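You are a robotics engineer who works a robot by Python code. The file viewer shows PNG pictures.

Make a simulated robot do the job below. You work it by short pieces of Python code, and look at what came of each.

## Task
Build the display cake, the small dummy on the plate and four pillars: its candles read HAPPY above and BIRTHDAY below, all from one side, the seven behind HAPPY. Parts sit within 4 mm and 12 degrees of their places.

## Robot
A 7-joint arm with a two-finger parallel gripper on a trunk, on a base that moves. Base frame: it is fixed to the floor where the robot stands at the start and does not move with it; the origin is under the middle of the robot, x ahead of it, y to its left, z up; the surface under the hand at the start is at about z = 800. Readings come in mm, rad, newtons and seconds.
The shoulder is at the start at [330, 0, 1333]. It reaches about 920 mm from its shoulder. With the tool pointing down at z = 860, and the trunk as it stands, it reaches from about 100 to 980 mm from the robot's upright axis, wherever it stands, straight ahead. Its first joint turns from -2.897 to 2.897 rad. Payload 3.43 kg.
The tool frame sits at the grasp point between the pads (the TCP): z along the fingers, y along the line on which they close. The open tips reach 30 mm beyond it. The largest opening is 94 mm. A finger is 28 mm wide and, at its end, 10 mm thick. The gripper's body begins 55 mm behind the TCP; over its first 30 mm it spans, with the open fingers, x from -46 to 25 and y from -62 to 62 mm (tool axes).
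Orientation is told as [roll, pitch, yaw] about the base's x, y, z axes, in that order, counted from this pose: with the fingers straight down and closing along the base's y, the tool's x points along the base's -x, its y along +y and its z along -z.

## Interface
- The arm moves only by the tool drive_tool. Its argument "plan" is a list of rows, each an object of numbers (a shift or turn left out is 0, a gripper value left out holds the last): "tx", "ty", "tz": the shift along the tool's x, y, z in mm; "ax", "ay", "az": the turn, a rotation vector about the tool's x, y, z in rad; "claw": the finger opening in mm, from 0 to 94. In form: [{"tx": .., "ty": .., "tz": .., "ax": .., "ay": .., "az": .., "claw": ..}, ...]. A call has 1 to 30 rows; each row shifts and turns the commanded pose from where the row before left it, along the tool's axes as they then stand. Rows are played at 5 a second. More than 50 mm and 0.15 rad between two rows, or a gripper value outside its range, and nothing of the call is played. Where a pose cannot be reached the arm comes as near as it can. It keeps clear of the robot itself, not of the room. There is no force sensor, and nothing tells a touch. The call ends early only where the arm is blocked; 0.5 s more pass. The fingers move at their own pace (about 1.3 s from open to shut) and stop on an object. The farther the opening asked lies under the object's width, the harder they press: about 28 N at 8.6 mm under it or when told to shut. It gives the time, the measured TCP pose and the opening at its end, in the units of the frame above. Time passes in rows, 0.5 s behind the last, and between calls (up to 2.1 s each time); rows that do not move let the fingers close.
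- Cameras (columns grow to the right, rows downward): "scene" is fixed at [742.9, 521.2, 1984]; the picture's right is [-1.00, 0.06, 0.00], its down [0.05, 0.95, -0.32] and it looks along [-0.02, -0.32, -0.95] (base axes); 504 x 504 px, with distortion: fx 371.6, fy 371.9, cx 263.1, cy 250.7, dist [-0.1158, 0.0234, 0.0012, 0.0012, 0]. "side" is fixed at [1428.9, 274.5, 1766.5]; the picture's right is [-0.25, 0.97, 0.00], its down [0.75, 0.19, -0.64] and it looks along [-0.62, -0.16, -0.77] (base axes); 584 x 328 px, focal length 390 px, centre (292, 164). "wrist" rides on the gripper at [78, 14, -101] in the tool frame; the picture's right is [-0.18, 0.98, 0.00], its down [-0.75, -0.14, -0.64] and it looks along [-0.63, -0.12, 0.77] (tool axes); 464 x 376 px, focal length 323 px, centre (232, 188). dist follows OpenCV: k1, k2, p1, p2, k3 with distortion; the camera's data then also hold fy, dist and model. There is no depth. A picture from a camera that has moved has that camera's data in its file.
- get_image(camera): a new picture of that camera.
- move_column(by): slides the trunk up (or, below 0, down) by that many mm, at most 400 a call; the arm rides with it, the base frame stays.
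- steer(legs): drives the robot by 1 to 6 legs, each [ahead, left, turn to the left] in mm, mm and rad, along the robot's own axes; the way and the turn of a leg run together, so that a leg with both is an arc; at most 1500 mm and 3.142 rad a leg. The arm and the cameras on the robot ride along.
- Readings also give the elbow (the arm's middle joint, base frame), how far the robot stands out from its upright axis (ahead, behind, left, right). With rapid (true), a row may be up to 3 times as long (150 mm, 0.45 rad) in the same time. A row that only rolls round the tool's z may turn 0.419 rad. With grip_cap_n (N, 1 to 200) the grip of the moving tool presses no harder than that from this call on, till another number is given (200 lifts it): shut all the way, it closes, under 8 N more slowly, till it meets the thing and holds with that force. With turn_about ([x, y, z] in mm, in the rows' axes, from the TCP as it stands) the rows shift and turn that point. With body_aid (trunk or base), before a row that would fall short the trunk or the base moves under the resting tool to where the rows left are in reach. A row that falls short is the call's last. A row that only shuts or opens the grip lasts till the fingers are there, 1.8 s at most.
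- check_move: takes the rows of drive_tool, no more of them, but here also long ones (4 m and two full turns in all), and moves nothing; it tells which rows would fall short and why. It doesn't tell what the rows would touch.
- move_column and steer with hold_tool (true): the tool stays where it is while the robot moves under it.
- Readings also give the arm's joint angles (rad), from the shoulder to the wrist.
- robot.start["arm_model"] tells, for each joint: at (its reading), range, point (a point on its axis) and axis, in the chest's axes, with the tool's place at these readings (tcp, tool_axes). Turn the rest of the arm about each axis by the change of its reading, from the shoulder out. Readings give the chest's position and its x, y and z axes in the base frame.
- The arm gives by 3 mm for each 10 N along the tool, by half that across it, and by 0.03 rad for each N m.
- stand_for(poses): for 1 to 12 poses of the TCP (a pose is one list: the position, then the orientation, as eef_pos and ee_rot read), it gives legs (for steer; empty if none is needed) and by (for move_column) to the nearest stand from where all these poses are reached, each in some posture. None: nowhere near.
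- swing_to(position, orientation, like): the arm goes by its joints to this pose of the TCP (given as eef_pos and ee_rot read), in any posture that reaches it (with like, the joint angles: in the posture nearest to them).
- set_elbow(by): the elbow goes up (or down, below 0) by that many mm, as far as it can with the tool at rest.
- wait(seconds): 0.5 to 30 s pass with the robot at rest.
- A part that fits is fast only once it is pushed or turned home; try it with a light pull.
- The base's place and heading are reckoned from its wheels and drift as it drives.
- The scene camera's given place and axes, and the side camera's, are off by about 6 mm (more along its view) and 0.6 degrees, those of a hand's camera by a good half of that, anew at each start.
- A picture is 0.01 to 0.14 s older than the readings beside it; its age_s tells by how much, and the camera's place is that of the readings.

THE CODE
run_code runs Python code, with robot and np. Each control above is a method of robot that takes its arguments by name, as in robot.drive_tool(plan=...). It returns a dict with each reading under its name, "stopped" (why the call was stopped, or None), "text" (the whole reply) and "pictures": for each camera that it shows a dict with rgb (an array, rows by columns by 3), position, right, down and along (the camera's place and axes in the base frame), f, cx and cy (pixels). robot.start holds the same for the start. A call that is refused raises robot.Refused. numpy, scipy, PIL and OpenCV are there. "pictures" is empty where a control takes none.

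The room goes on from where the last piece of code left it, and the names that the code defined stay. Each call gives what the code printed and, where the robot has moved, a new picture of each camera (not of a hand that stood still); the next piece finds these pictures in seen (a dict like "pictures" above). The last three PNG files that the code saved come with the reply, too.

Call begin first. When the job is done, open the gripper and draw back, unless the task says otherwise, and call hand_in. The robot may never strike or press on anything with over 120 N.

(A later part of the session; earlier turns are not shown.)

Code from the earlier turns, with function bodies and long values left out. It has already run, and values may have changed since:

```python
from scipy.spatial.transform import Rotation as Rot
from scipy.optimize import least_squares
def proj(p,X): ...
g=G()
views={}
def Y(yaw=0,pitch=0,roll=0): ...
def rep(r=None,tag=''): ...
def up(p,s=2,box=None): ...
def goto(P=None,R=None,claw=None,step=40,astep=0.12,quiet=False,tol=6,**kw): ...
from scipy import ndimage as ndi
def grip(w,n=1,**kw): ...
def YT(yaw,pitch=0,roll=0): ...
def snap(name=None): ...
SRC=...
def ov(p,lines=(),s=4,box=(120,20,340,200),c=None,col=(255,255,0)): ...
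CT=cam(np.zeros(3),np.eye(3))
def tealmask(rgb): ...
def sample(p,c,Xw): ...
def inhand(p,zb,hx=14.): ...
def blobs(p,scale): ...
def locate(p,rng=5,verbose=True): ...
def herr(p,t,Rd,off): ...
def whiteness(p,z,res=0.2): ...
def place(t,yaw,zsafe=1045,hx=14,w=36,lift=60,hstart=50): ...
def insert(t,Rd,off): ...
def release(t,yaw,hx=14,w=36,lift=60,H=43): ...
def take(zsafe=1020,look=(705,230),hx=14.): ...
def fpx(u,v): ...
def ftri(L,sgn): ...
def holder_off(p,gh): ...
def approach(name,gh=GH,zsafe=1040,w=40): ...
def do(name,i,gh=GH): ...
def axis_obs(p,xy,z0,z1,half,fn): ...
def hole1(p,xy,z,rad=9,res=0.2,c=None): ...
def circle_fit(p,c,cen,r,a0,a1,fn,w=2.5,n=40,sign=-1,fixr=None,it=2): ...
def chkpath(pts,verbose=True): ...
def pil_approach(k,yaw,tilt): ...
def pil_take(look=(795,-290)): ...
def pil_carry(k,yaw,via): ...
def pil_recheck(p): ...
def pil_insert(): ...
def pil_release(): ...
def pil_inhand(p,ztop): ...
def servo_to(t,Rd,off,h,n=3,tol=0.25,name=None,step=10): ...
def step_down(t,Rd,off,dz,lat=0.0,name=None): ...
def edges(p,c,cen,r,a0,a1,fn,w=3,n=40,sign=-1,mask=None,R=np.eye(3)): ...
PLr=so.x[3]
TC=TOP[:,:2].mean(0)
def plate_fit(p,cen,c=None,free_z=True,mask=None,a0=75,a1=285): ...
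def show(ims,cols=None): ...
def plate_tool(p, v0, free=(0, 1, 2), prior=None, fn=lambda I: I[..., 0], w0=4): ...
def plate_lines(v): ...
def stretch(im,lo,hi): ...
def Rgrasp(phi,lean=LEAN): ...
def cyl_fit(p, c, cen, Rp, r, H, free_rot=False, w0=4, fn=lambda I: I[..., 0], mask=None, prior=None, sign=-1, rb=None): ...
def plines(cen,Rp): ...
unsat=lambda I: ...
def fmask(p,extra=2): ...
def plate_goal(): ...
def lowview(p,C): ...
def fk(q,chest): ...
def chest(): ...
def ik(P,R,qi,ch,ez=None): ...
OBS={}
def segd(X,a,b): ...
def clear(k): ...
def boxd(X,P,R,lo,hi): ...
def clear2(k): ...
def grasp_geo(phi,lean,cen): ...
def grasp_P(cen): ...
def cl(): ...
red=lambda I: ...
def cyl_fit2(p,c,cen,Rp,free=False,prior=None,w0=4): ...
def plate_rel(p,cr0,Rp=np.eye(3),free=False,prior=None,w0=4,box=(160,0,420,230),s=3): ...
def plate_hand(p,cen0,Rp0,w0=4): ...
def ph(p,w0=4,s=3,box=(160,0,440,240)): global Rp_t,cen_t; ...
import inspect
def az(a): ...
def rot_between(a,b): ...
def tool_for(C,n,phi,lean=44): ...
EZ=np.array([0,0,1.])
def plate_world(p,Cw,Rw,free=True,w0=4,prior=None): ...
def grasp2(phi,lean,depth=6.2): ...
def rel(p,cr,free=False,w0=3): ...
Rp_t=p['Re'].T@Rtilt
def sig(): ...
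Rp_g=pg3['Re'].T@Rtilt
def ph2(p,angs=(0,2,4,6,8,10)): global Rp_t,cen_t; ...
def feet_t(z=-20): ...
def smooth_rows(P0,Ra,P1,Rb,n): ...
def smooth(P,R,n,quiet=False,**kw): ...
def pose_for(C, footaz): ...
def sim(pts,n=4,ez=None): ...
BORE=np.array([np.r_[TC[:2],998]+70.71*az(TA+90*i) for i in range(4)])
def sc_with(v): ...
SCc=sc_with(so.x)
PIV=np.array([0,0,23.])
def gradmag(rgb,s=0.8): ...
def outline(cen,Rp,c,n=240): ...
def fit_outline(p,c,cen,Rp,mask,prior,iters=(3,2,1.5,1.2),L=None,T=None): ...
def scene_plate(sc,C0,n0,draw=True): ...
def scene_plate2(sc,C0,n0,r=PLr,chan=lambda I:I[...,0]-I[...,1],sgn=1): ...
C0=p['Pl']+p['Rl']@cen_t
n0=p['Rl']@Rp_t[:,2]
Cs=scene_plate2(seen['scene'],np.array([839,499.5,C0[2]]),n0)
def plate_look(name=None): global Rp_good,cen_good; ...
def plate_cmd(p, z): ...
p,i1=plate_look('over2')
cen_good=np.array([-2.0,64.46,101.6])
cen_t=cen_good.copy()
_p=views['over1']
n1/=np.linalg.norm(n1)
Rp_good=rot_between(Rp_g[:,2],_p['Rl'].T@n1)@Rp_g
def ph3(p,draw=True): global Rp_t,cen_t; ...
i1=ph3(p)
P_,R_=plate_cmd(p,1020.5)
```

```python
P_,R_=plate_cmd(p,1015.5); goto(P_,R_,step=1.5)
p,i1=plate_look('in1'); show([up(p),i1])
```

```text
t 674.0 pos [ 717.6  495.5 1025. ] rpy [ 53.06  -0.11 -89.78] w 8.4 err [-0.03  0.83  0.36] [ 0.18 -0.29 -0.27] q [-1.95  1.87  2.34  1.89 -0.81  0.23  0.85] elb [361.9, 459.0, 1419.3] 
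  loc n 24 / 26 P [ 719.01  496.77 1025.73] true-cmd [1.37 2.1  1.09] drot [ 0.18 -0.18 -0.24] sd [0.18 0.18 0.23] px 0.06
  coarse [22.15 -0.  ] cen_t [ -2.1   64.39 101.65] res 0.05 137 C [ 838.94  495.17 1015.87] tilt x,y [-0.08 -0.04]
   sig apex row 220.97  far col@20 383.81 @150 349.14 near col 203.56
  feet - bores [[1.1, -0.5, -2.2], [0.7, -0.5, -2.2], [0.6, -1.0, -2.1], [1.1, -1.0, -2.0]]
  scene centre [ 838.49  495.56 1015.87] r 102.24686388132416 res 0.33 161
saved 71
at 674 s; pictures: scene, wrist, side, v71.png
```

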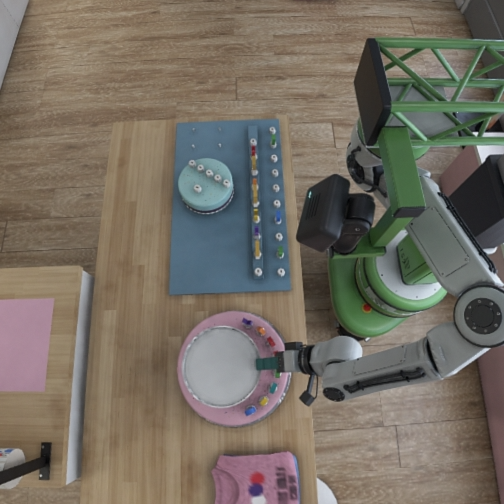

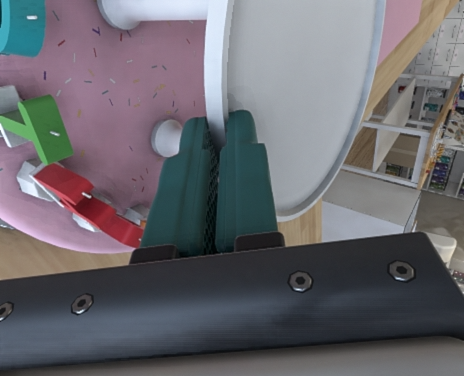

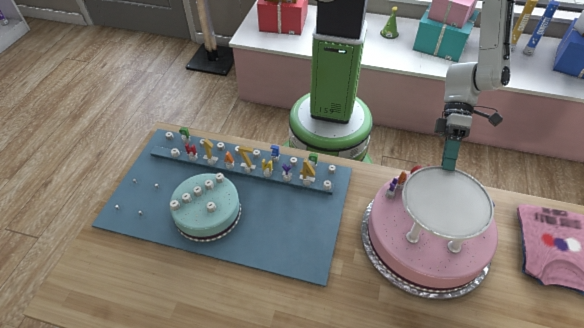

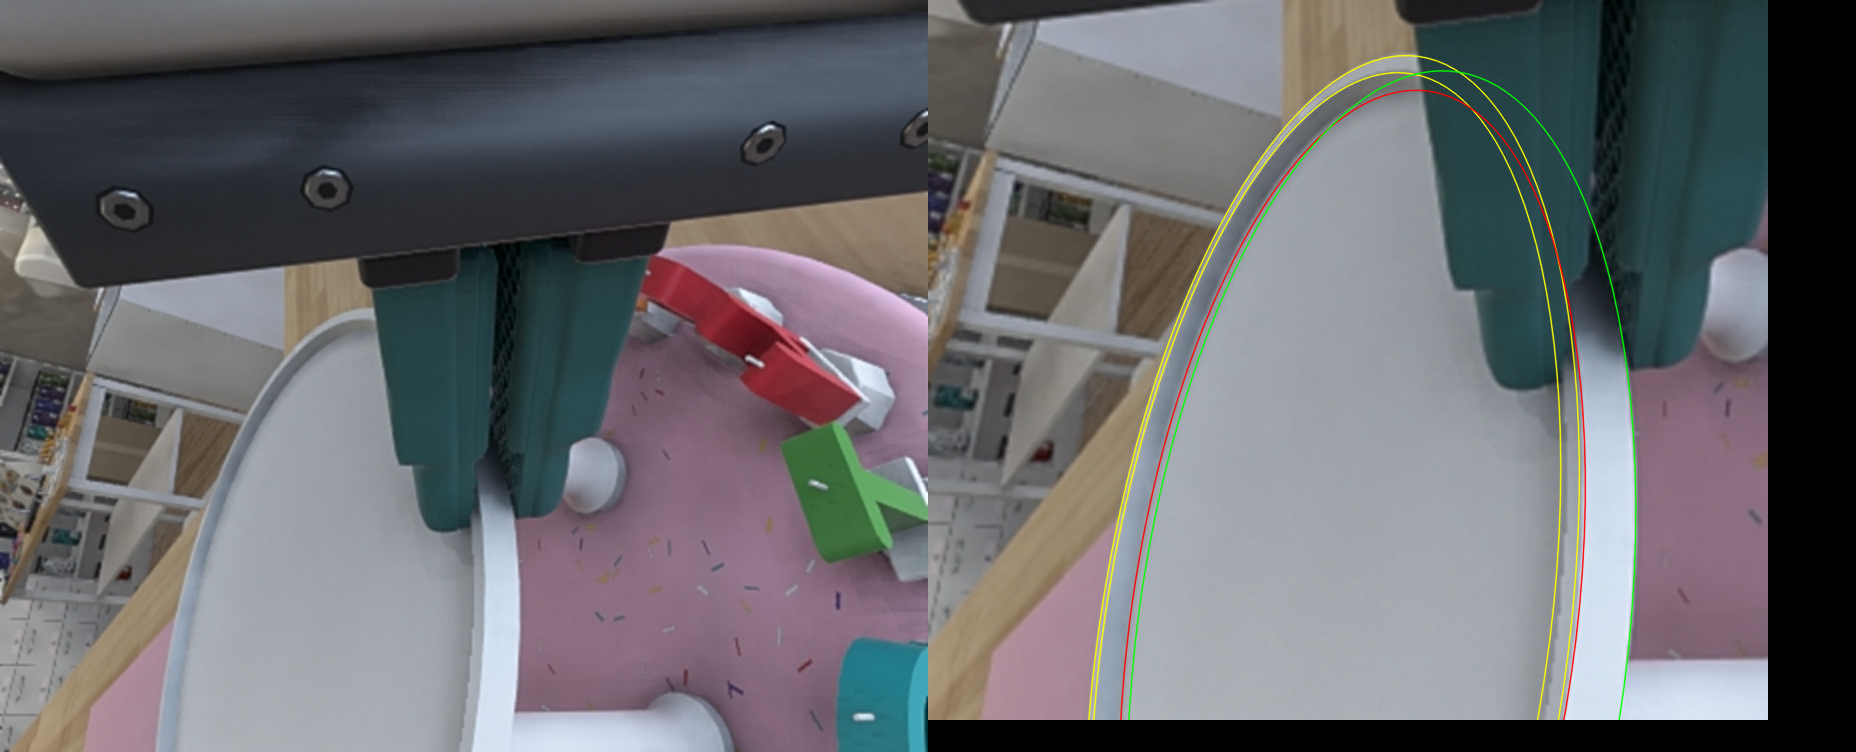

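```python
goto(g.P+[-0.5,0.4,-4],step=1.5)
p,i1=plate_look('in2')
if abs(np.degrees((p['Rl']@Rp_t[:,2])[0]))<0.6:
    goto(g.P+[0,0,1008.2-p['C'][2]],step=1.3); p,i2=plate_look('in3')
show([i1,i2])
```

```text
t 675.0 pos [ 716.6  495.1 1021.4] rpy [ 52.83  -0.06 -89.78] w 8.4 err [-0.53  0.03  0.76] [ 0.24 -0.06 -0.27] q [-1.95  1.86  2.34  1.89 -0.8   0.22  0.85] elb [364.1, 458.7, 1414.6] 
  loc n 24 / 24 P [ 718.19  496.28 1021.6 ] true-cmd [1.06 1.21 0.97] drot [ 0.26 -0.11 -0.25] sd [0.17 0.17 0.22] px 0.05
  coarse [22.22 -0.  ] cen_t [ -2.03  64.36 101.68] res 0.05 138 C [ 838.12  494.74 1011.56] tilt x,y [ 0.03 -0.1 ]
   sig apex row 220.91  far col@20 383.66 @150 349.07 near col 203.57
  feet - bores [[0.2, -1.0, -6.3], [-0.2, -1.0, -6.5], [-0.2, -1.3, -6.6], [0.2, -1.4, -6.4]]
  scene centre [ 837.67  495.14 1011.56] r 102.24439354825482 res 0.25 161
 t 675.8 pos [ 716.7  496.  1017.8] rpy [ 53.06  -0.11 -89.95] w 8.4 err [-0.43  0.93  0.52] [ 0.18 -0.29 -0.44] q [-1.95  1.85  2.34  1.88 -0.8   0.23  0.85] elb [362.3, 459.7, 1411.8] 
  loc n 23 / 24 P [ 717.48  496.53 1018.2 ] true-cmd [0.35 1.46 0.92] drot [ 0.18 -0.22 -0.28] sd [0.16 0.16 0.19] px 0.06
  coarse [22.44 -0.  ] cen_t [ -2.36  64.3  102.09] res 0.06 138 C [ 837.71  494.59 1008.1 ] tilt x,y [-0.09  0.05]
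   sig apex row 220.86  far col@20 383.42 @150 349.03 near col 203.57
  feet - bores [[0.0, -1.0, -10.0], [-0.7, -1.0, -9.9], [-0.7, -1.7, -9.8], [0.0, -1.8, -9.9]]
  scene centre [ 837.08  495.22 1008.1 ] r 102.25197577641508 res 0.26 161
saved 72
at 676 s; pictures: scene, wrist, side, v72.png
```

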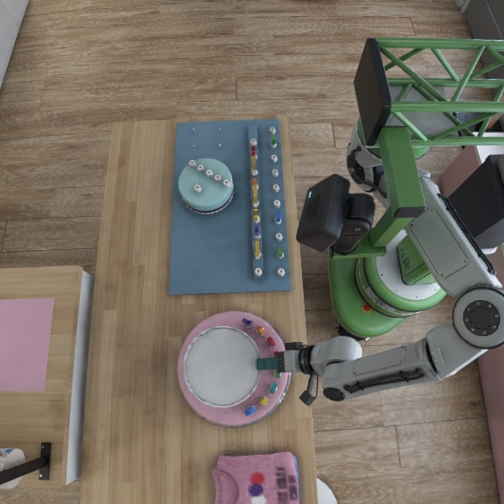

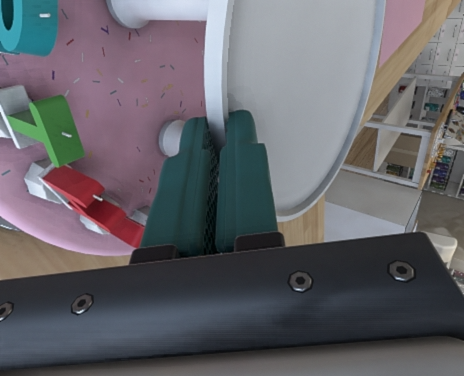

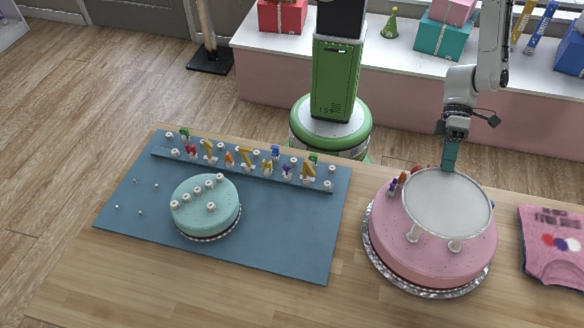

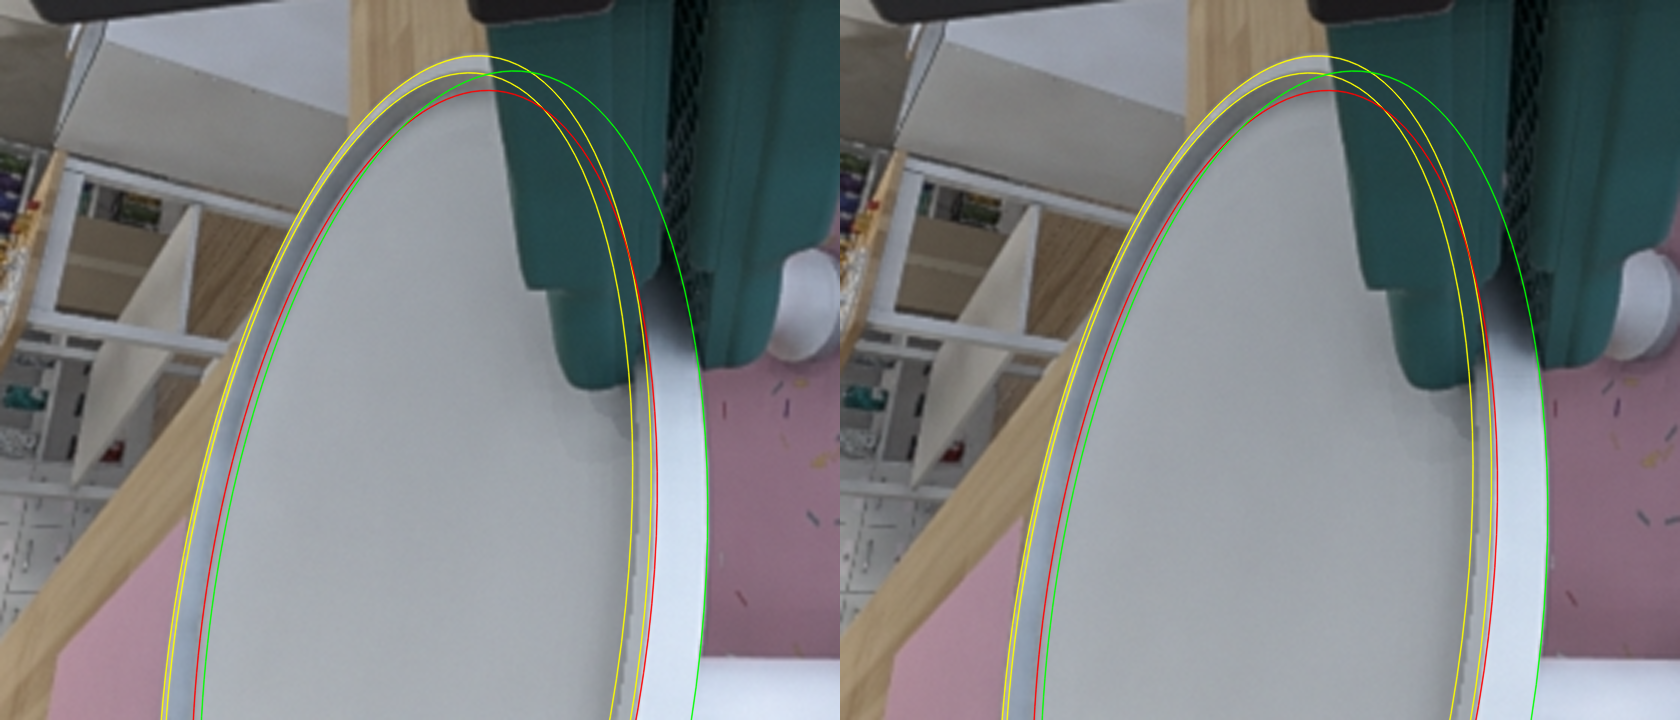

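```python
goto(g.P+[0.6,0.8,-0.3],step=1)
grip(20,2); p=snap('prel'); locate(p)
Cw=np.r_[TC[:2],1008.]; Rw=np.eye(3)
def plate_w(p,Cw,Rw):
    c2,R2,e,n,s=fit_outline(p,p['c'],Cw,Rw,fmask(p),lambda c,R:(c-Cw)*0.1,iters=(2,1.3,1)); print('  plate',c2,'tilt',np.degrees(R2[:2,2]),e,n); return c2,R2
c2,R2=plate_w(p,Cw,Rw); i1=ov(p,plines(c2,R2),s=2,box=(0,0,464,376))
goto(g.P-45*g.R[:,2]+[0,0,5],step=10); p=snap('prel2'); locate(p); c2,R2=plate_w(p,Cw,Rw); i2=ov(p,plines(c2,R2),s=2,box=(0,0,464,376))
sc=robot.get_image(camera='scene')['pictures']['scene']; scene_plate2(sc,Cw,EZ)
show([i1,i2])
```

```text
t 676.5 pos [ 716.5  496.5 1017.3] rpy [ 53.06  -0.11 -89.95] w 8.4 err [-1.23  0.63  0.32] [ 0.18 -0.29 -0.44] q [-1.95  1.85  2.34  1.88 -0.79  0.23  0.85] elb [362.9, 459.3, 1411.5] 
grip 20 -> 20.2 [] None
  loc n 19 / 21 P [ 718.24  497.71 1017.59] true-cmd [0.5  1.84 0.61] drot [ 0.22 -0.08 -0.1 ] sd [0.16 0.2  0.22] px 0.05
  plate [ 839.84  494.5  1006.46] tilt [-0.06  0.18] 0.053084056738904026 136
 t 679.1 pos [ 682.5  496.2 1050.5] rpy [ 52.88  -0.06 -89.61] w 20.2 err [0.59 0.5  1.3 ] [ 0.24 -0.11 -0.1 ] q [-2.03  1.96  2.33  1.96 -0.74  0.28  0.78] elb [337.8, 437.3, 1446.5] 
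  loc n 20 / 21 P [ 682.57  496.72 1050.46] true-cmd [0.66 1.01 1.26] drot [ 0.19 -0.1  -0.06] sd [0.22 0.25 0.3 ] px 0.06
  plate [ 839.33  495.01 1006.67] tilt [-0.02  0.13] 0.05499312815049781 125
  scene centre [ 838.7  495.3 1008. ] r 102.20615212207376 res 0.32 161
saved 73
at 679 s; pictures: scene, wrist, side, v73.png
```

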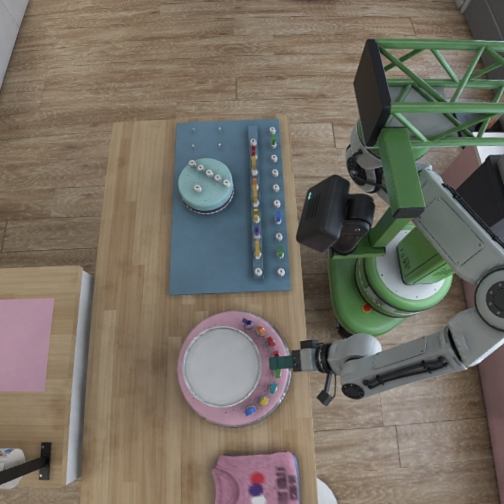

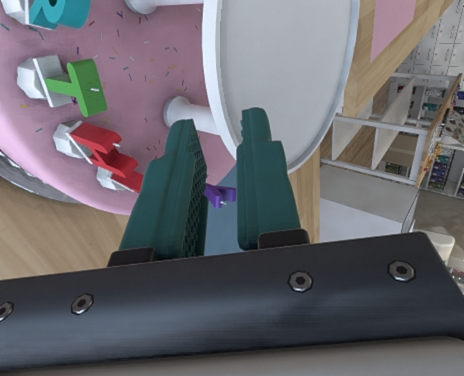

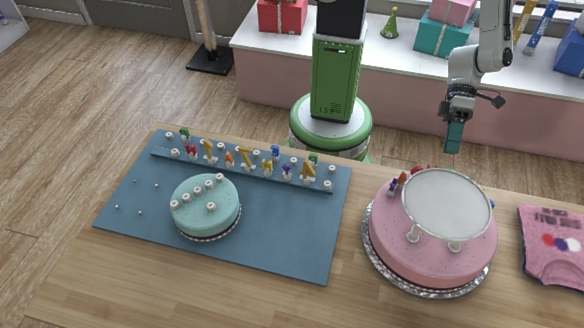

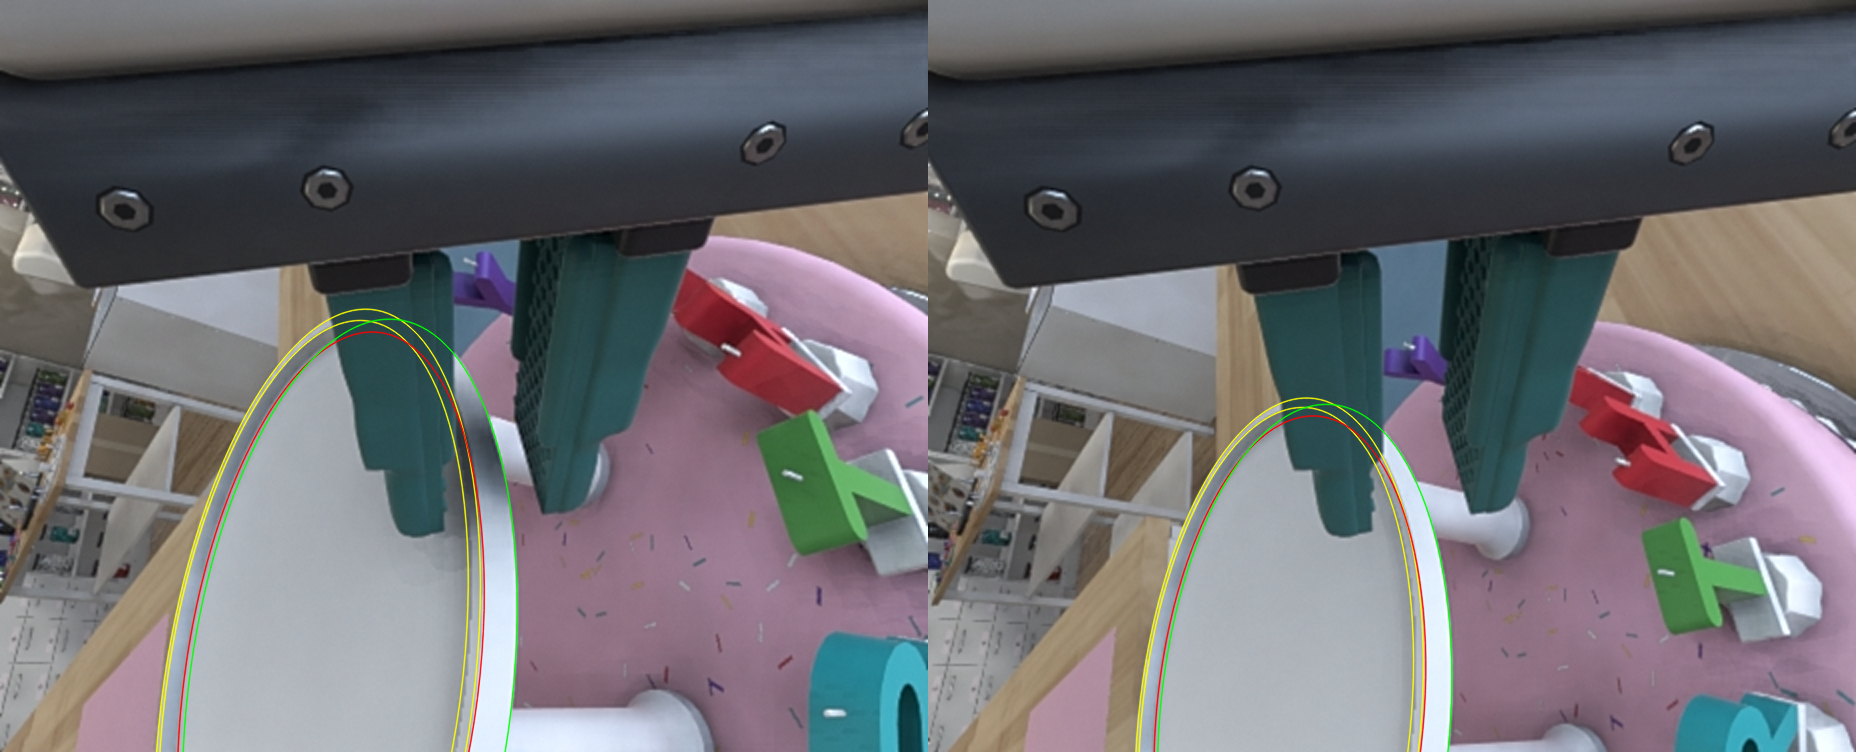

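```python
OBS['plate']=[np.r_[TC[:2],1008.]+r*az(a) for a in range(0,360,10) for r in (50,102)]
goto(g.P+[0,0,30],step=15,quiet=True)
g.last=robot.set_elbow(by=-220); rep(); cl()
pts=[(np.array([720,400,1090.]),Y(-90,0,20)),(np.array([780,200,1070.]),Y(-80)),(np.array([860,-140,1030.]),Y(-35.6))]
chkpath(pts); sim(pts,n=3)
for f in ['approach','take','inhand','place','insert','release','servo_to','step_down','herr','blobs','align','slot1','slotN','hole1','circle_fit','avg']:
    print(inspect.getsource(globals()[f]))
```

```text
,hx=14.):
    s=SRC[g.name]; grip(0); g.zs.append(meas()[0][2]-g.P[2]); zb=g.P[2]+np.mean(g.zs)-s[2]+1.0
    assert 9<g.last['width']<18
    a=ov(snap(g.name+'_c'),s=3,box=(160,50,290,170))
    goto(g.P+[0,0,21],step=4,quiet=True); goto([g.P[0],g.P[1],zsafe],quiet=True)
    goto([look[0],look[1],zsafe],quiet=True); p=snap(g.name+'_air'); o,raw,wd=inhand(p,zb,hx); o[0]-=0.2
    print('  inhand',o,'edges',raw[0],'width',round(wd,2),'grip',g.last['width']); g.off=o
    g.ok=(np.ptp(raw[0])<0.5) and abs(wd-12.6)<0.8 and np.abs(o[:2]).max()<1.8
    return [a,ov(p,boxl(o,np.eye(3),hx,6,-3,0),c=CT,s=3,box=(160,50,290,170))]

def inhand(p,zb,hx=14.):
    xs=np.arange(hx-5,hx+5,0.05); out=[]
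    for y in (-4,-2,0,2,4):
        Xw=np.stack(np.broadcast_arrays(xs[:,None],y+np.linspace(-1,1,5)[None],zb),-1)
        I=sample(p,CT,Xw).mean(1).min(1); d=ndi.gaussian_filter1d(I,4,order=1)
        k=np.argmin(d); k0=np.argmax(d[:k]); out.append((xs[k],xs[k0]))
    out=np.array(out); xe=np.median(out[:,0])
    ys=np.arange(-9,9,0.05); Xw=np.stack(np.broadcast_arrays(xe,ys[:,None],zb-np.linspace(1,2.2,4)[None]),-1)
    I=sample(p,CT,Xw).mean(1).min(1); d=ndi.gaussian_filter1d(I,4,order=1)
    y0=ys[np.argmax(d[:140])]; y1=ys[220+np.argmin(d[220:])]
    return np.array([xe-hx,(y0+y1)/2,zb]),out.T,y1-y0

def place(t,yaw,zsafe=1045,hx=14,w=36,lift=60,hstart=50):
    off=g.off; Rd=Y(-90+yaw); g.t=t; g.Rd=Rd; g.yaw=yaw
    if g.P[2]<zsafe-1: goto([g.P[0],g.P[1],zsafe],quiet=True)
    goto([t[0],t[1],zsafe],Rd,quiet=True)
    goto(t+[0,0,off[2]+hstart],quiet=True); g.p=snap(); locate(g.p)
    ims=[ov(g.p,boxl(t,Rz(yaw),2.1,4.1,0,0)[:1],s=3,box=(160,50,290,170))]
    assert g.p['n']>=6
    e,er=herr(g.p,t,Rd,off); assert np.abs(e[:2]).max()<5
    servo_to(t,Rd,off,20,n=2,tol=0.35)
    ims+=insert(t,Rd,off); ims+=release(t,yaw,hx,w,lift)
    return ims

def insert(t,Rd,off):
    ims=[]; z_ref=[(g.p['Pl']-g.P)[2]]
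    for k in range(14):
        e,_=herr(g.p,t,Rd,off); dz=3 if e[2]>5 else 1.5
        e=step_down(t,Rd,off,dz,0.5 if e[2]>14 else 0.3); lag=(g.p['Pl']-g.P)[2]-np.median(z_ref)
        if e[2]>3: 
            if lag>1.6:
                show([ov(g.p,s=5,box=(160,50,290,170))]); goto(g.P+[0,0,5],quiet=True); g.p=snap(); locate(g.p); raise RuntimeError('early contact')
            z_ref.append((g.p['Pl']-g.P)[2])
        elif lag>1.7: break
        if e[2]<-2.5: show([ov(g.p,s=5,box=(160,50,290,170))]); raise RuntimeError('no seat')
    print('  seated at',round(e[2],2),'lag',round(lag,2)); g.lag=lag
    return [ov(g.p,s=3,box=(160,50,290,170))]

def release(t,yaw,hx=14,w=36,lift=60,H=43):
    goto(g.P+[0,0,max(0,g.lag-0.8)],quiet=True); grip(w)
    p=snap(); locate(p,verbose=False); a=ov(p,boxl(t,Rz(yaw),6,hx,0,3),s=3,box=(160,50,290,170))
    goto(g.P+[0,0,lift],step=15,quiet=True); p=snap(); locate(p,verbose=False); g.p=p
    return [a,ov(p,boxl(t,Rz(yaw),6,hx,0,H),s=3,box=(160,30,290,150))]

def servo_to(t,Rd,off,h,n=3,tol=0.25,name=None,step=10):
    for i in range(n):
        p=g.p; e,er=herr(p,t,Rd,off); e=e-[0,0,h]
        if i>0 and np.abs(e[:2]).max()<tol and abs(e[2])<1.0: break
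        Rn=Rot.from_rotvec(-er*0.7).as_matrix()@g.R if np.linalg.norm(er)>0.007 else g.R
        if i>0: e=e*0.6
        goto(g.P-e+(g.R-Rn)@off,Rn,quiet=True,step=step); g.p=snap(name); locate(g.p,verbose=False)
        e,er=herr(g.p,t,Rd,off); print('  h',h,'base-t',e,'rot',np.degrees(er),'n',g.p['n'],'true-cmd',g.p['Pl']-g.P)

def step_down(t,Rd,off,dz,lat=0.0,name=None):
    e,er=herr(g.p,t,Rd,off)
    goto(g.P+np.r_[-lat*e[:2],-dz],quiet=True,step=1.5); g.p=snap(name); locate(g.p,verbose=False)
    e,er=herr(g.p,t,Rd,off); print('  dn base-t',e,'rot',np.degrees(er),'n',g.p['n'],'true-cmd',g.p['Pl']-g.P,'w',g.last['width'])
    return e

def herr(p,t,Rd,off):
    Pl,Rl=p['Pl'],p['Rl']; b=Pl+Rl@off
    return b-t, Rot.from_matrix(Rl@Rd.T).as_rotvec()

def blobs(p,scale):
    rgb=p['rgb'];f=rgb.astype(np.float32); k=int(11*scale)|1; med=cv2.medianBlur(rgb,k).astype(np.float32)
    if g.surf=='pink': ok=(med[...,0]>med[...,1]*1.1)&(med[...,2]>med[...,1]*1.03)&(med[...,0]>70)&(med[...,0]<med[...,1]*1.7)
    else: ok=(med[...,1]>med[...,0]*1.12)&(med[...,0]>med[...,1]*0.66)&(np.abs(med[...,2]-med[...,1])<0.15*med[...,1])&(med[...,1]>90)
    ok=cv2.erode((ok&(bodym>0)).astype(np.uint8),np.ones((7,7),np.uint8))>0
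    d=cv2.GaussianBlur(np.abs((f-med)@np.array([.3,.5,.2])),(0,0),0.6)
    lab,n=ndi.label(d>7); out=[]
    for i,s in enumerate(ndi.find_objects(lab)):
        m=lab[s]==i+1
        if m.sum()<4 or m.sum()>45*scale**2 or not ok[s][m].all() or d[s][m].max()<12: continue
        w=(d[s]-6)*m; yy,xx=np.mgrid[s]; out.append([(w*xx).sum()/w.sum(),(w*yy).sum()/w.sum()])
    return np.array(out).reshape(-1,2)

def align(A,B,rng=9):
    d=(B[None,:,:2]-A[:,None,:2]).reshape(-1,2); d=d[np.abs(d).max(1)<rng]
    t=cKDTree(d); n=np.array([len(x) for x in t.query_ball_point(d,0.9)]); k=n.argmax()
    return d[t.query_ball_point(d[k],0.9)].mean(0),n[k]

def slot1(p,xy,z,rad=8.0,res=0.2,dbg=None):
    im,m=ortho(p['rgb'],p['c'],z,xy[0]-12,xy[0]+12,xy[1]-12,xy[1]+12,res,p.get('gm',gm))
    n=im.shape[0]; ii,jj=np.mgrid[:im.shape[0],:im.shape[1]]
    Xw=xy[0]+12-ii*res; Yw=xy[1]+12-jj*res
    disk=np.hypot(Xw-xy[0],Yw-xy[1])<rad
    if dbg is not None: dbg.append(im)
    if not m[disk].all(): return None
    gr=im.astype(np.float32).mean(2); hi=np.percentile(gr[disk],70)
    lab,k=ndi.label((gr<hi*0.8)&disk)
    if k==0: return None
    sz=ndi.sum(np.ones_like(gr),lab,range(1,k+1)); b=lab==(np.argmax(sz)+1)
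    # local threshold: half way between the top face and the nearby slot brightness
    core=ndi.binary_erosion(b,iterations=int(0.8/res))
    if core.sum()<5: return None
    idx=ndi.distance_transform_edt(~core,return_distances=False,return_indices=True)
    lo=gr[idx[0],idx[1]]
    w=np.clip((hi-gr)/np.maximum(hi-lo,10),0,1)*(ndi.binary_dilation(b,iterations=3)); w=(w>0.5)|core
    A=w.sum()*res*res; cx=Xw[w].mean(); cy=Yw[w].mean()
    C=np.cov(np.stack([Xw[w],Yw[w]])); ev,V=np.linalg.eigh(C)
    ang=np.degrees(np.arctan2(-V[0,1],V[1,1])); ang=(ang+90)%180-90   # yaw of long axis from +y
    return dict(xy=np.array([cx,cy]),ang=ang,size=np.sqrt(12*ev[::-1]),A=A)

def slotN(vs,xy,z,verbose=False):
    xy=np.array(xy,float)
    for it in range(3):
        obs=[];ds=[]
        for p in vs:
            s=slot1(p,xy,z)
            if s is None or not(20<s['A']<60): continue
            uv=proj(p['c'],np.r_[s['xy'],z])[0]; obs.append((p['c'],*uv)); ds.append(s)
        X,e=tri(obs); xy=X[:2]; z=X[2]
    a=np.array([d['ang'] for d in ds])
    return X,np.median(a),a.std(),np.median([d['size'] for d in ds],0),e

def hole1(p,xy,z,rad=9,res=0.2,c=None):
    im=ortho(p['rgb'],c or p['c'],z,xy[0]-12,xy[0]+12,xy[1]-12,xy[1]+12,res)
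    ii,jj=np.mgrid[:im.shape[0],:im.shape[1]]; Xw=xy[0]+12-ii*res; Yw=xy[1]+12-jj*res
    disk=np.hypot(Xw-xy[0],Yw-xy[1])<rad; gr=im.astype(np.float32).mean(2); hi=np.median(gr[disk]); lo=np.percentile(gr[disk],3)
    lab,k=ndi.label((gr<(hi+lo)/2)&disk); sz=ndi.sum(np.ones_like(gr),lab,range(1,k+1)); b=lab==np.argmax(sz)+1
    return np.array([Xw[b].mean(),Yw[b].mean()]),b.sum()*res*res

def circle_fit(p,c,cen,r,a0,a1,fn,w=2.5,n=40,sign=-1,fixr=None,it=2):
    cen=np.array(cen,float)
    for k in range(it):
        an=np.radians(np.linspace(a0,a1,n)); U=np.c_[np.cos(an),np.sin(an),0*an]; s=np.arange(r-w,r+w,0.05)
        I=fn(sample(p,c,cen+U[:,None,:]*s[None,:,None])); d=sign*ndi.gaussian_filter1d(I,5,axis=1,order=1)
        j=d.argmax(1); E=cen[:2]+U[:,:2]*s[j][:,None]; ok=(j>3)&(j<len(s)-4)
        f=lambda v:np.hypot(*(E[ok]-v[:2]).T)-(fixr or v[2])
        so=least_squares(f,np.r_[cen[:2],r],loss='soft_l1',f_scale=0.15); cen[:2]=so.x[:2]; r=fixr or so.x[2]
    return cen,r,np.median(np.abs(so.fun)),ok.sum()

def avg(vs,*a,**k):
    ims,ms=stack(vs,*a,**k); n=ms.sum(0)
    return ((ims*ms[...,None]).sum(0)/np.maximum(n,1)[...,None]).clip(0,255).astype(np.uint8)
at 682 s; pictures: scene, wrist, side
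```

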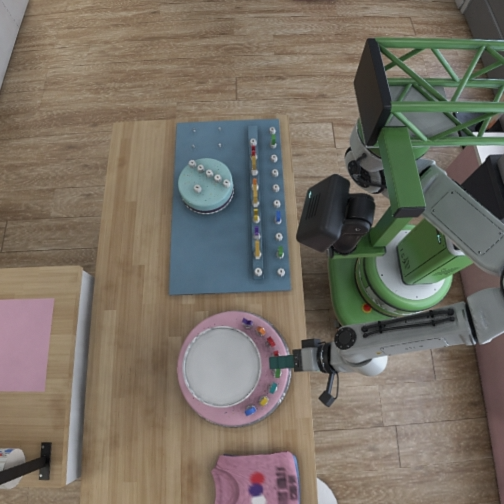

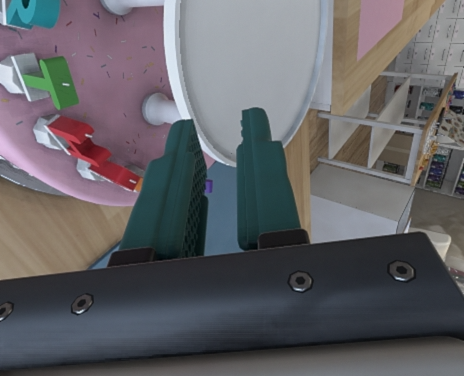

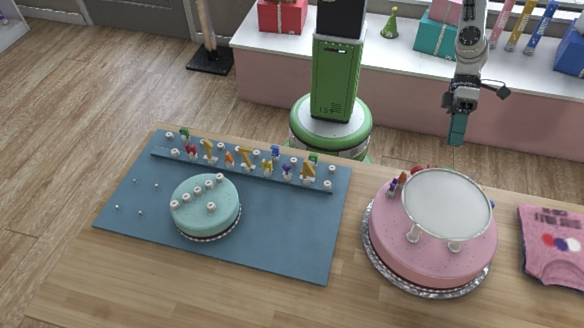

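```python
rep(); cl(); chkpath(pts); sim(pts,n=3)
print(SRC, g.bias, g.zs, g.surf)
```

```text
t 681.7 pos [ 682.   496.9 1078.8] rpy [ 52.88  -0.11 -89.73] w 20.2 err [ 0.09  1.2  -0.4 ] [ 0.18 -0.11 -0.21] q [-2.19  1.93  2.1   2.21  0.36  0.06 -0.33] elb [295.2, 420.3, 1445.0] 
  clear {'fore:plate': 249, 'elbow:plate': 441, 'wrist:T': 235, 'neck:plate': 137, 'body:H': 135, 'cam:plate': 167}
7 would fall short: row 1, 2, 3, 4, 5, 6, 7 (row 1: the arm would meet the robot's body; short by 29.0 mm and 0.157 rad; another posture of the arm reaches the last pose; with body_aid the robot looks for a place from which the rows are in reach)
[-1.94  2.16  2.24  2.28  0.15 -0.05 -0.34] 0.0 [ 382.  420. 1521.] [ 558.  463. 1236.] {'fore:plate': 247, 'elbow:plate': 440, 'wrist:plate': 235, 'neck:plate': 136, 'body:plate': 139, 'cam:plate': 160}
[-2.11  1.87  2.03  2.11 -1.69 -0.49  1.7 ] 0.0 [ 315.  437. 1425.] [ 602.  432. 1262.] {'fore:plate': 232, 'elbow:plate': 414, 'wrist:plate': 232, 'neck:plate': 138, 'body:plate': 140, 'cam:plate': 157}
[-1.93  1.99  2.04  2.14 -1.67 -0.62  1.47] 0.0 [ 380.  447. 1468.] [ 650.  400. 1283.] {'fore:plate': 234, 'elbow:plate': 403, 'wrist:plate': 234, 'neck:plate': 143, 'body:plate': 144, 'cam:plate': 158}
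[-1.69  2.04  2.06  2.23 -1.56 -0.71  1.05] 0.0 [ 460.  451. 1485.] [ 693.  332. 1283.] {'fore:plate': 232, 'elbow:plate': 376, 'wrist:plate': 232, 'neck:plate': 151, 'body:plate': 147, 'cam:plate': 151}
[-1.44  2.03  2.06  2.24 -1.57 -0.84  0.74] 0.0 [ 545.  444. 1481.] [ 736.  265. 1280.] {'fore:plate': 237, 'elbow:plate': 348, 'wrist:plate': 237, 'neck:plate': 173, 'body:plate': 163, 'cam:plate': 151}
[-1.2   1.98  2.07  2.2  -1.66 -0.94  0.53] 0.0 [ 627.  421. 1466.] [ 780.  200. 1275.] {'fore:plate': 252, 'elbow:plate': 325, 'wrist:plate': 252, 'neck:4': 202, 'body:4': 194, 'cam:plate': 162}
[-0.84  1.92  2.06  2.14 -1.63 -0.98 -0.06] 0.0 [ 731.  352. 1443.] [ 807.   87. 1262.] {'fore:4': 302, 'elbow:plate': 315, 'wrist:4': 284, 'neck:4': 192, 'body:4': 187, 'cam:4': 205}
[-0.5   1.84  2.05  1.96 -1.66 -1.03 -0.49] 0.0 [ 803.  257. 1415.] [ 833.  -27. 1248.] {'fore:dummy': 304, 'elbow:plate': 339, 'wrist:7': 275, 'neck:7': 189, 'body:7': 175, 'cam:7': 203}
[-0.21  1.76  2.05  1.68 -1.72 -1.08 -0.77] 0.0 [ 836.  153. 1385.] [ 860. -140. 1235.] {'fore:dummy': 285, 'elbow:4': 363, 'wrist:7': 279, 'neck:dummy': 185, 'body:dummy': 189, 'cam:7': 181}
{'R': array([ 649.91, -355.8 ,  826.9 ]), 'P1': array([ 650.4, -293.7,  826.9]), 'D': array([ 650.9, -231.4,  826.9]), 'H1': array([ 651.4, -169.2,  826.9]), 'B': array([ 651.9, -107. ,  826.9]), 'A1': array([652.39, -45.  , 826.9 ]), 'Y1': array([653.38,  79.  , 826.9 ]), 'P2': array([653.88, 141.  , 826.9 ]), 'T': array([654.38, 203.  , 826.9 ]), 'H2': array([ 725.9, -232. ,  842.9]), 'A2': array([ 726.89, -107.7 ,  842.9 ]), 'S7': array([727.39, -45.6 , 842.9 ]), 'Y2': array([728.38,  78.4 , 842.9 ]), 'I': array([729.37, 202.4 , 842.9 ])} [0. 0. 0.] [np.float64(-1.495027346691927), np.float64(-2.8900546933838314), np.float64(-2.3900546933838314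)] pink
at 682 s; pictures: scene, wrist, side
```

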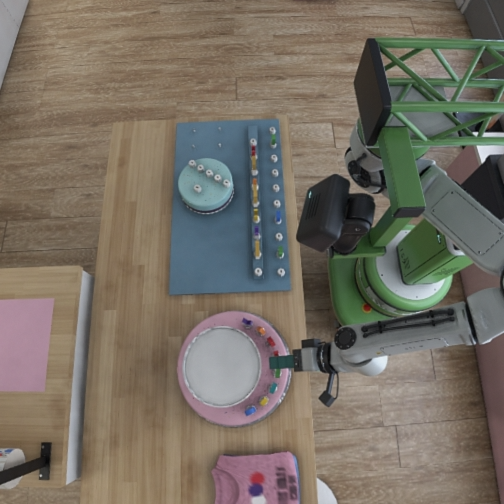

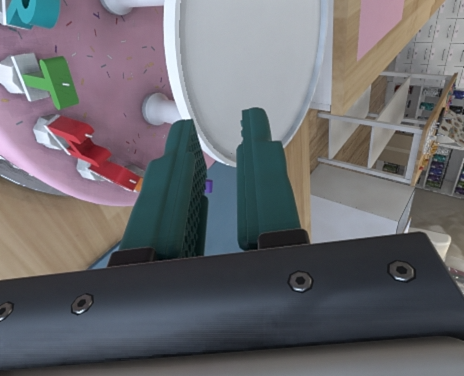

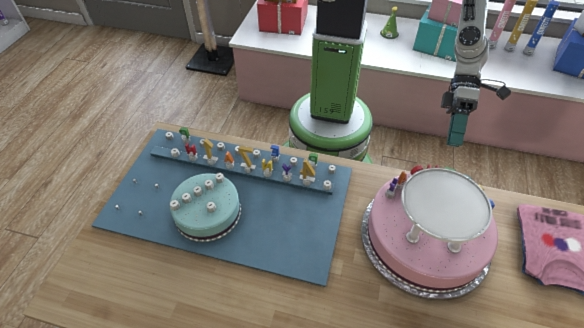

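```python
pts=[(np.array([715,400,1080.]),g.R)]
r=chkpath(pts); sim(pts,n=3)
```

```text
1 every row is in reach
[-2.14  1.97  2.13  2.3   0.33 -0.06 -0.33] 0.0 [ 308.  423. 1458.] [ 530.  463. 1204.] {'fore:plate': 245, 'elbow:plate': 437, 'wrist:plate': 229, 'neck:plate': 132, 'body:H': 128, 'cam:plate': 156}
[-2.09  1.99  2.15  2.39  0.28 -0.17 -0.32] 0.0 [ 325.  428. 1466.] [ 541.  431. 1204.] {'fore:plate': 244, 'elbow:plate': 429, 'wrist:plate': 224, 'neck:plate': 130, 'body:H': 125, 'cam:plate': 148}
[-2.03  2.01  2.16  2.46  0.23 -0.29 -0.3 ] 0.0 [ 345.  434. 1471.] [ 552.  399. 1204.] {'fore:plate': 245, 'elbow:plate': 418, 'wrist:plate': 222, 'neck:plate': 131, 'body:D': 124, 'cam:plate': 141}
at 682 s; pictures: scene, wrist, side
```

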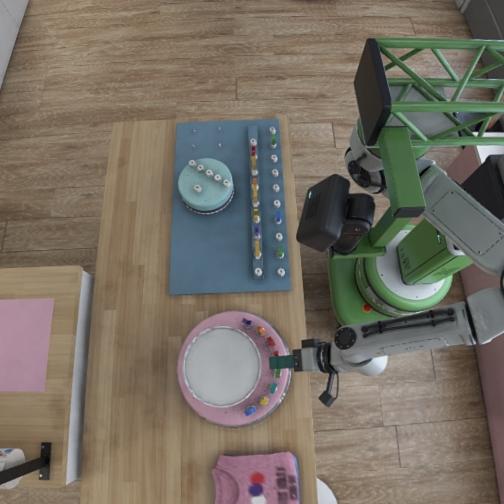

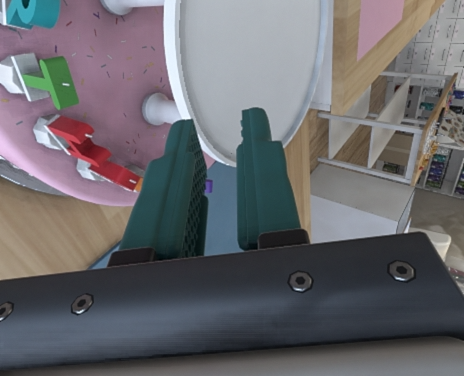

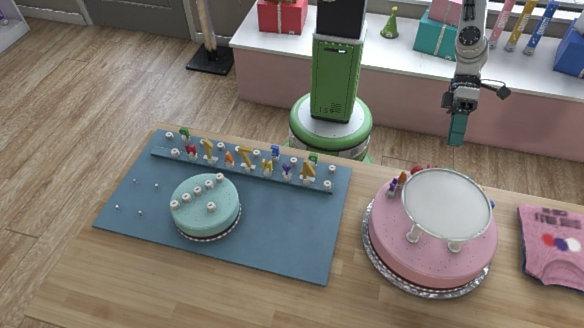

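```python
goto([730,400,1080.],step=20)
r=robot.set_elbow(by=-250); g.last=r; print(r['text']); cl()
pts=[(np.array([780,300,1075.]),Y(-90,0,20)),(np.array([800,150,1060.]),Y(-75)),(np.array([860,-140,1030.]),Y(-35.6))]
r=chkpath(pts); sim(pts,n=2)
```

```text
t 683.4 pos [ 729.4  400.1 1079.1] rpy [ 52.88  -0.11 -89.61] w 20.2 err [-0.6  0.1 -0.9] [ 0.18 -0.11 -0.1 ] q [-1.99  2.    2.15  2.44  0.17 -0.3  -0.26] elb [358.4, 441.4, 1469.4] 
time_s: 686.3
eef_pos: [729.4, 400.9, 1079.4]
ee_rot: [0.923, -0.002, -1.567]
width: 20.2
joint angles: [-2.37, 1.351, 1.869, 2.192, -1.401, -0.553, 1.801]
elbow: [237.1, 387.0, 1241.5]
out of reach, approached as far as the arm can: row 1
trunk travel left (down, up): [-528.0, 82.0]
robot x, y, heading: [142.0, 114.6, 0.003]
stands out: [625.0, 450.0, 400.0, 347.0]
chest position: [469.5, 111.3, 1332.0]
chest axes: [[1.0, -0.0005, 0.0], [0.0005, 1.0, -0.0001], [0.0, 0.0001, 1.0]]
  clear {'fore:plate': 203, 'elbow:H': 359, 'wrist:plate': 203, 'neck:plate': 122, 'body:plate': 114, 'cam:plate': 133}
6 every row is in reach
[-2.1   1.41  1.74  2.29 -1.18 -0.94  1.3 ] 0.0 [ 318.  445. 1267.] [ 633.  350. 1243.] {'fore:plate': 212, 'elbow:H': 315, 'wrist:plate': 212, 'neck:plate': 132, 'body:plate': 127, 'cam:plate': 132}
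[-1.76  1.49  1.69  2.26 -1.26 -1.22  1.03] 0.0 [ 435.  481. 1299.] [ 710.  300. 1268.] {'fore:plate': 225, 'elbow:plate': 261, 'wrist:plate': 225, 'neck:plate': 149, 'body:plate': 146, 'cam:plate': 138}
[-1.47  1.48  1.69  2.25 -1.29 -1.42  0.64] 0.0 [ 542.  475. 1295.] [ 754.  223. 1269.] {'fore:plate': 232, 'elbow:plate': 217, 'wrist:plate': 244, 'neck:plate': 190, 'body:4': 184, 'cam:plate': 153}
[-1.19  1.44  1.69  2.16 -1.4  -1.55  0.33] 0.0 [ 640.  438. 1280.] [ 800.  150. 1265.] {'fore:plate': 215, 'elbow:plate': 190, 'wrist:plate': 276, 'neck:4': 189, 'body:4': 184, 'cam:plate': 184}
[-0.74  1.34  1.64  2.01 -1.34 -1.61 -0.31] 0.0 [ 760.  328. 1247.] [ 830.    5. 1250.] {'fore:plate': 226, 'elbow:plate': 173, 'wrist:7': 277, 'neck:7': 191, 'body:7': 175, 'cam:4': 197}
[-0.32  1.29  1.56  1.69 -1.29 -1.62 -0.74] 0.0 [ 819.  188. 1230.] [ 860. -140. 1235.] {'fore:4': 274, 'elbow:plate': 223, 'wrist:7': 279, 'neck:dummy': 185, 'body:dummy': 189, 'cam:7': 181}
at 686 s; pictures: scene, wrist, side
```

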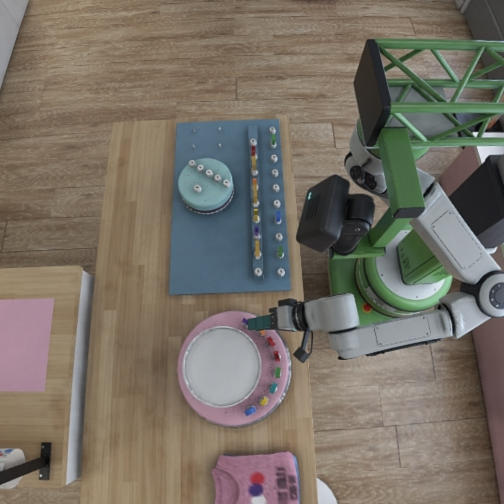

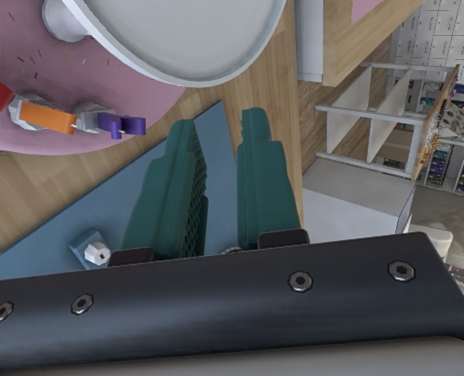

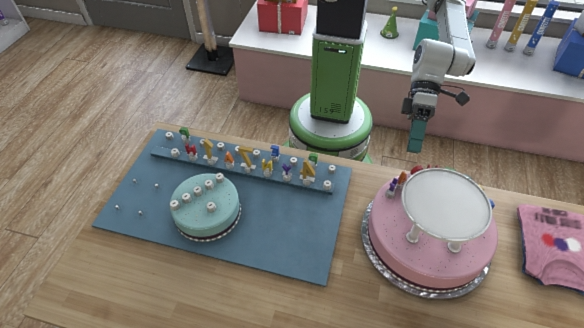

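```python
z0=g.last['chest position'][2]
r=robot.move_column(by=75); g.last=r; print(r['text']); g.P=g.P+[0,0,r['chest position'][2]-z0]; rep()
r=chkpath(pts); sim(pts,n=2)
```

```text
time_s: 687.8
eef_pos: [728.5, 400.9, 1154.5]
ee_rot: [0.923, -0.002, -1.567]
width: 20.2
joint angles: [-2.37, 1.346, 1.869, 2.19, -1.398, -0.557, 1.801]
elbow: [236.1, 385.5, 1312.6]
trunk travel left (down, up): [-603.0, 7.0]
robot x, y, heading: [142.0, 114.5, 0.003]
stands out: [625.0, 450.0, 400.0, 347.0]
chest position: [470.6, 110.7, 1406.9]
chest axes: [[1.0, -0.0005, 0.0], [0.0005, 1.0, -0.0001], [0.0, 0.0001, 1.0]]
 t 687.8 pos [ 728.5  400.9 1154.5] rpy [ 52.88  -0.11 -89.78] w 20.2 err [-1.5  0.9 -0.4] [ 0.18 -0.11 -0.27] q [-2.37  1.35  1.87  2.19 -1.4  -0.56  1.8 ] elb [236.1, 385.5, 1312.6] 
6 every row is in reach
[-2.12  1.33  1.81  2.26 -1.1  -0.92  1.35] 0.0 [ 315.  435. 1308.] [ 633.  350. 1280.] {'fore:plate': 246, 'elbow:plate': 345, 'wrist:plate': 246, 'neck:plate': 164, 'body:plate': 154, 'cam:plate': 168}
[-1.8   1.31  1.81  2.2  -1.06 -1.22  1.1 ] 0.0 [ 425.  465. 1302.] [ 710.  300. 1268.] {'fore:plate': 223, 'elbow:plate': 264, 'wrist:plate': 223, 'neck:plate': 149, 'body:plate': 146, 'cam:plate': 138}
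[-1.53  1.24  1.78  2.2  -1.06 -1.48  0.74] 0.0 [ 521.  457. 1279.] [ 754.  223. 1269.] {'fore:plate': 227, 'elbow:plate': 210, 'wrist:plate': 242, 'neck:plate': 190, 'body:4': 184, 'cam:plate': 153}
[-1.26  1.16  1.72  2.11 -1.14 -1.66  0.45] 0.0 [ 609.  420. 1252.] [ 800.  150. 1265.] {'fore:plate': 199, 'elbow:plate': 174, 'wrist:plate': 272, 'neck:4': 189, 'body:4': 184, 'cam:plate': 184}
[-0.81  0.99  1.59  1.96 -1.02 -1.77 -0.13] 0.0 [ 711.  311. 1204.] [ 830.    5. 1250.] {'fore:plate': 205, 'elbow:plate': 152, 'wrist:7': 277, 'neck:7': 191, 'body:7': 175, 'cam:4': 197}
[-0.34  0.94  1.39  1.65 -0.94 -1.76 -0.56] 0.0 [ 769.  176. 1193.] [ 860. -140. 1235.] {'fore:4': 229, 'elbow:4': 187, 'wrist:7': 280, 'neck:dummy': 185, 'body:dummy': 189, 'cam:7': 181}
at 688 s; pictures: scene, wrist, side
```

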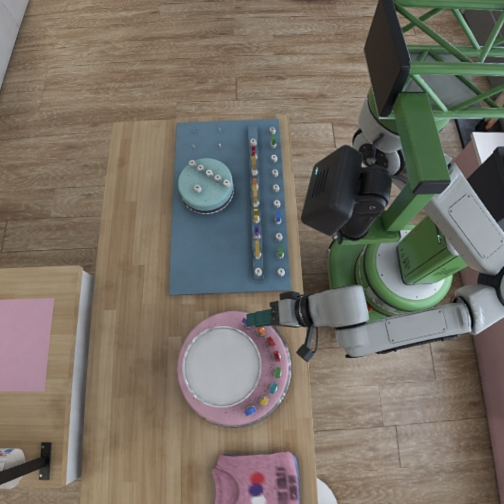

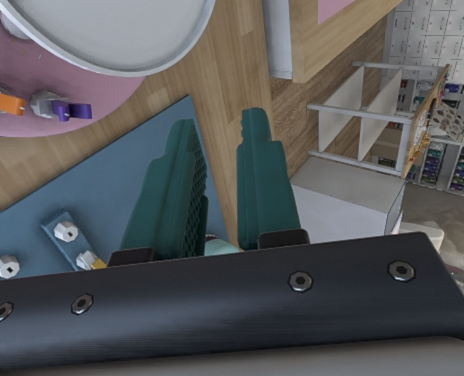

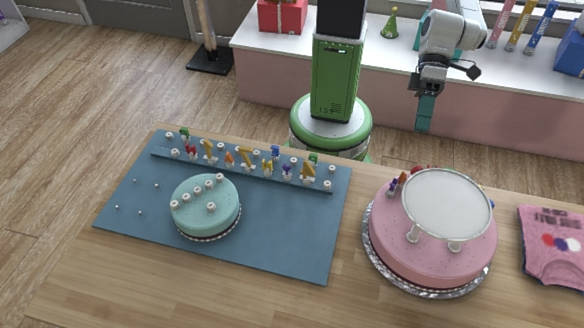

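```python
for P_,R_ in pts[:2]: goto(P_,R_,claw=90,quiet=True)
DC0=np.array([895,-118,879.5])
def lookpose(T,yaw,dist,z,side=0,pitch=0):
    R=YT(yaw,pitch); x=R[:,0]*[1,1,0]; x/=np.linalg.norm(x); return np.r_[T[:2],z]+dist*x+side*R[:,1],R
dv=[]
for i,(yaw,dist,z) in enumerate([(-90,45,1030),(-130,45,1030),(-60,20,990),(-35.6,45,1030),(0,45,1030)]):
    P_,R_=lookpose(DC0,yaw,dist,z); goto(P_,R_); p=snap(f'du{i}'); dv.append(p)
cl()
show([up(p,1.5) for p in dv],cols=3)
```

```text
t 692.5 pos [ 894.   -72.5 1030.2] rpy [  0.11   0.34 -90.01] w 89.3 err [-1.   0.5  0.2] [ 0.34 -0.11 -0.01] q [-0.5   1.09  1.55  1.63 -1.09 -1.62  0.46] elb [778.5, 237.6, 1236.5] 
 t 694.2 pos [ 923.4  -83.8 1028.3] rpy [  -0.06    0.23 -130.18] w 89.3 err [-0.53 -0.27 -1.7 ] [ 0.21 -0.1  -0.18] q [-0.44  1.18  1.59  1.51 -1.18 -1.53  1.18] elb [796.7, 223.2, 1263.3] 
 t 697.0 pos [ 883.7 -101.   990.3] rpy [ -0.11  -0.11 -59.93] w 89.3 err [-1.3  -0.32  0.3 ] [-0.16  0.04  0.07] q [-0.45  0.98  1.52  1.58 -0.98 -1.62 -0.06] elb [766.7, 208.9, 1201.4] 
 t 698.3 pos [ 856.5  -91.8 1030.8] rpy [  0.17  -0.06 -35.58] w 89.3 err [-1.91  0.    0.8 ] [ 0.11 -0.15  0.02] q [-0.49  0.93  1.44  1.75 -0.94 -1.78 -0.52] elb [751.7, 221.1, 1190.2] 
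 t 700.1 pos [ 849.9 -117.7 1029.3] rpy [ 0.29 -0.17 -0.34] w 89.3 err [-0.1  0.3 -0.7] [ 0.29 -0.17 -0.34] q [-0.41  0.93  1.43  1.72 -0.94 -1.78 -1.19] elb [757.1, 199.2, 1188.9] 
  clear {'fore:4': 221, 'elbow:4': 185, 'wrist:7': 272, 'neck:dummy': 183, 'body:7': 183, 'cam:7': 175}
saved 74
at 700 s; pictures: scene, wrist, side
```

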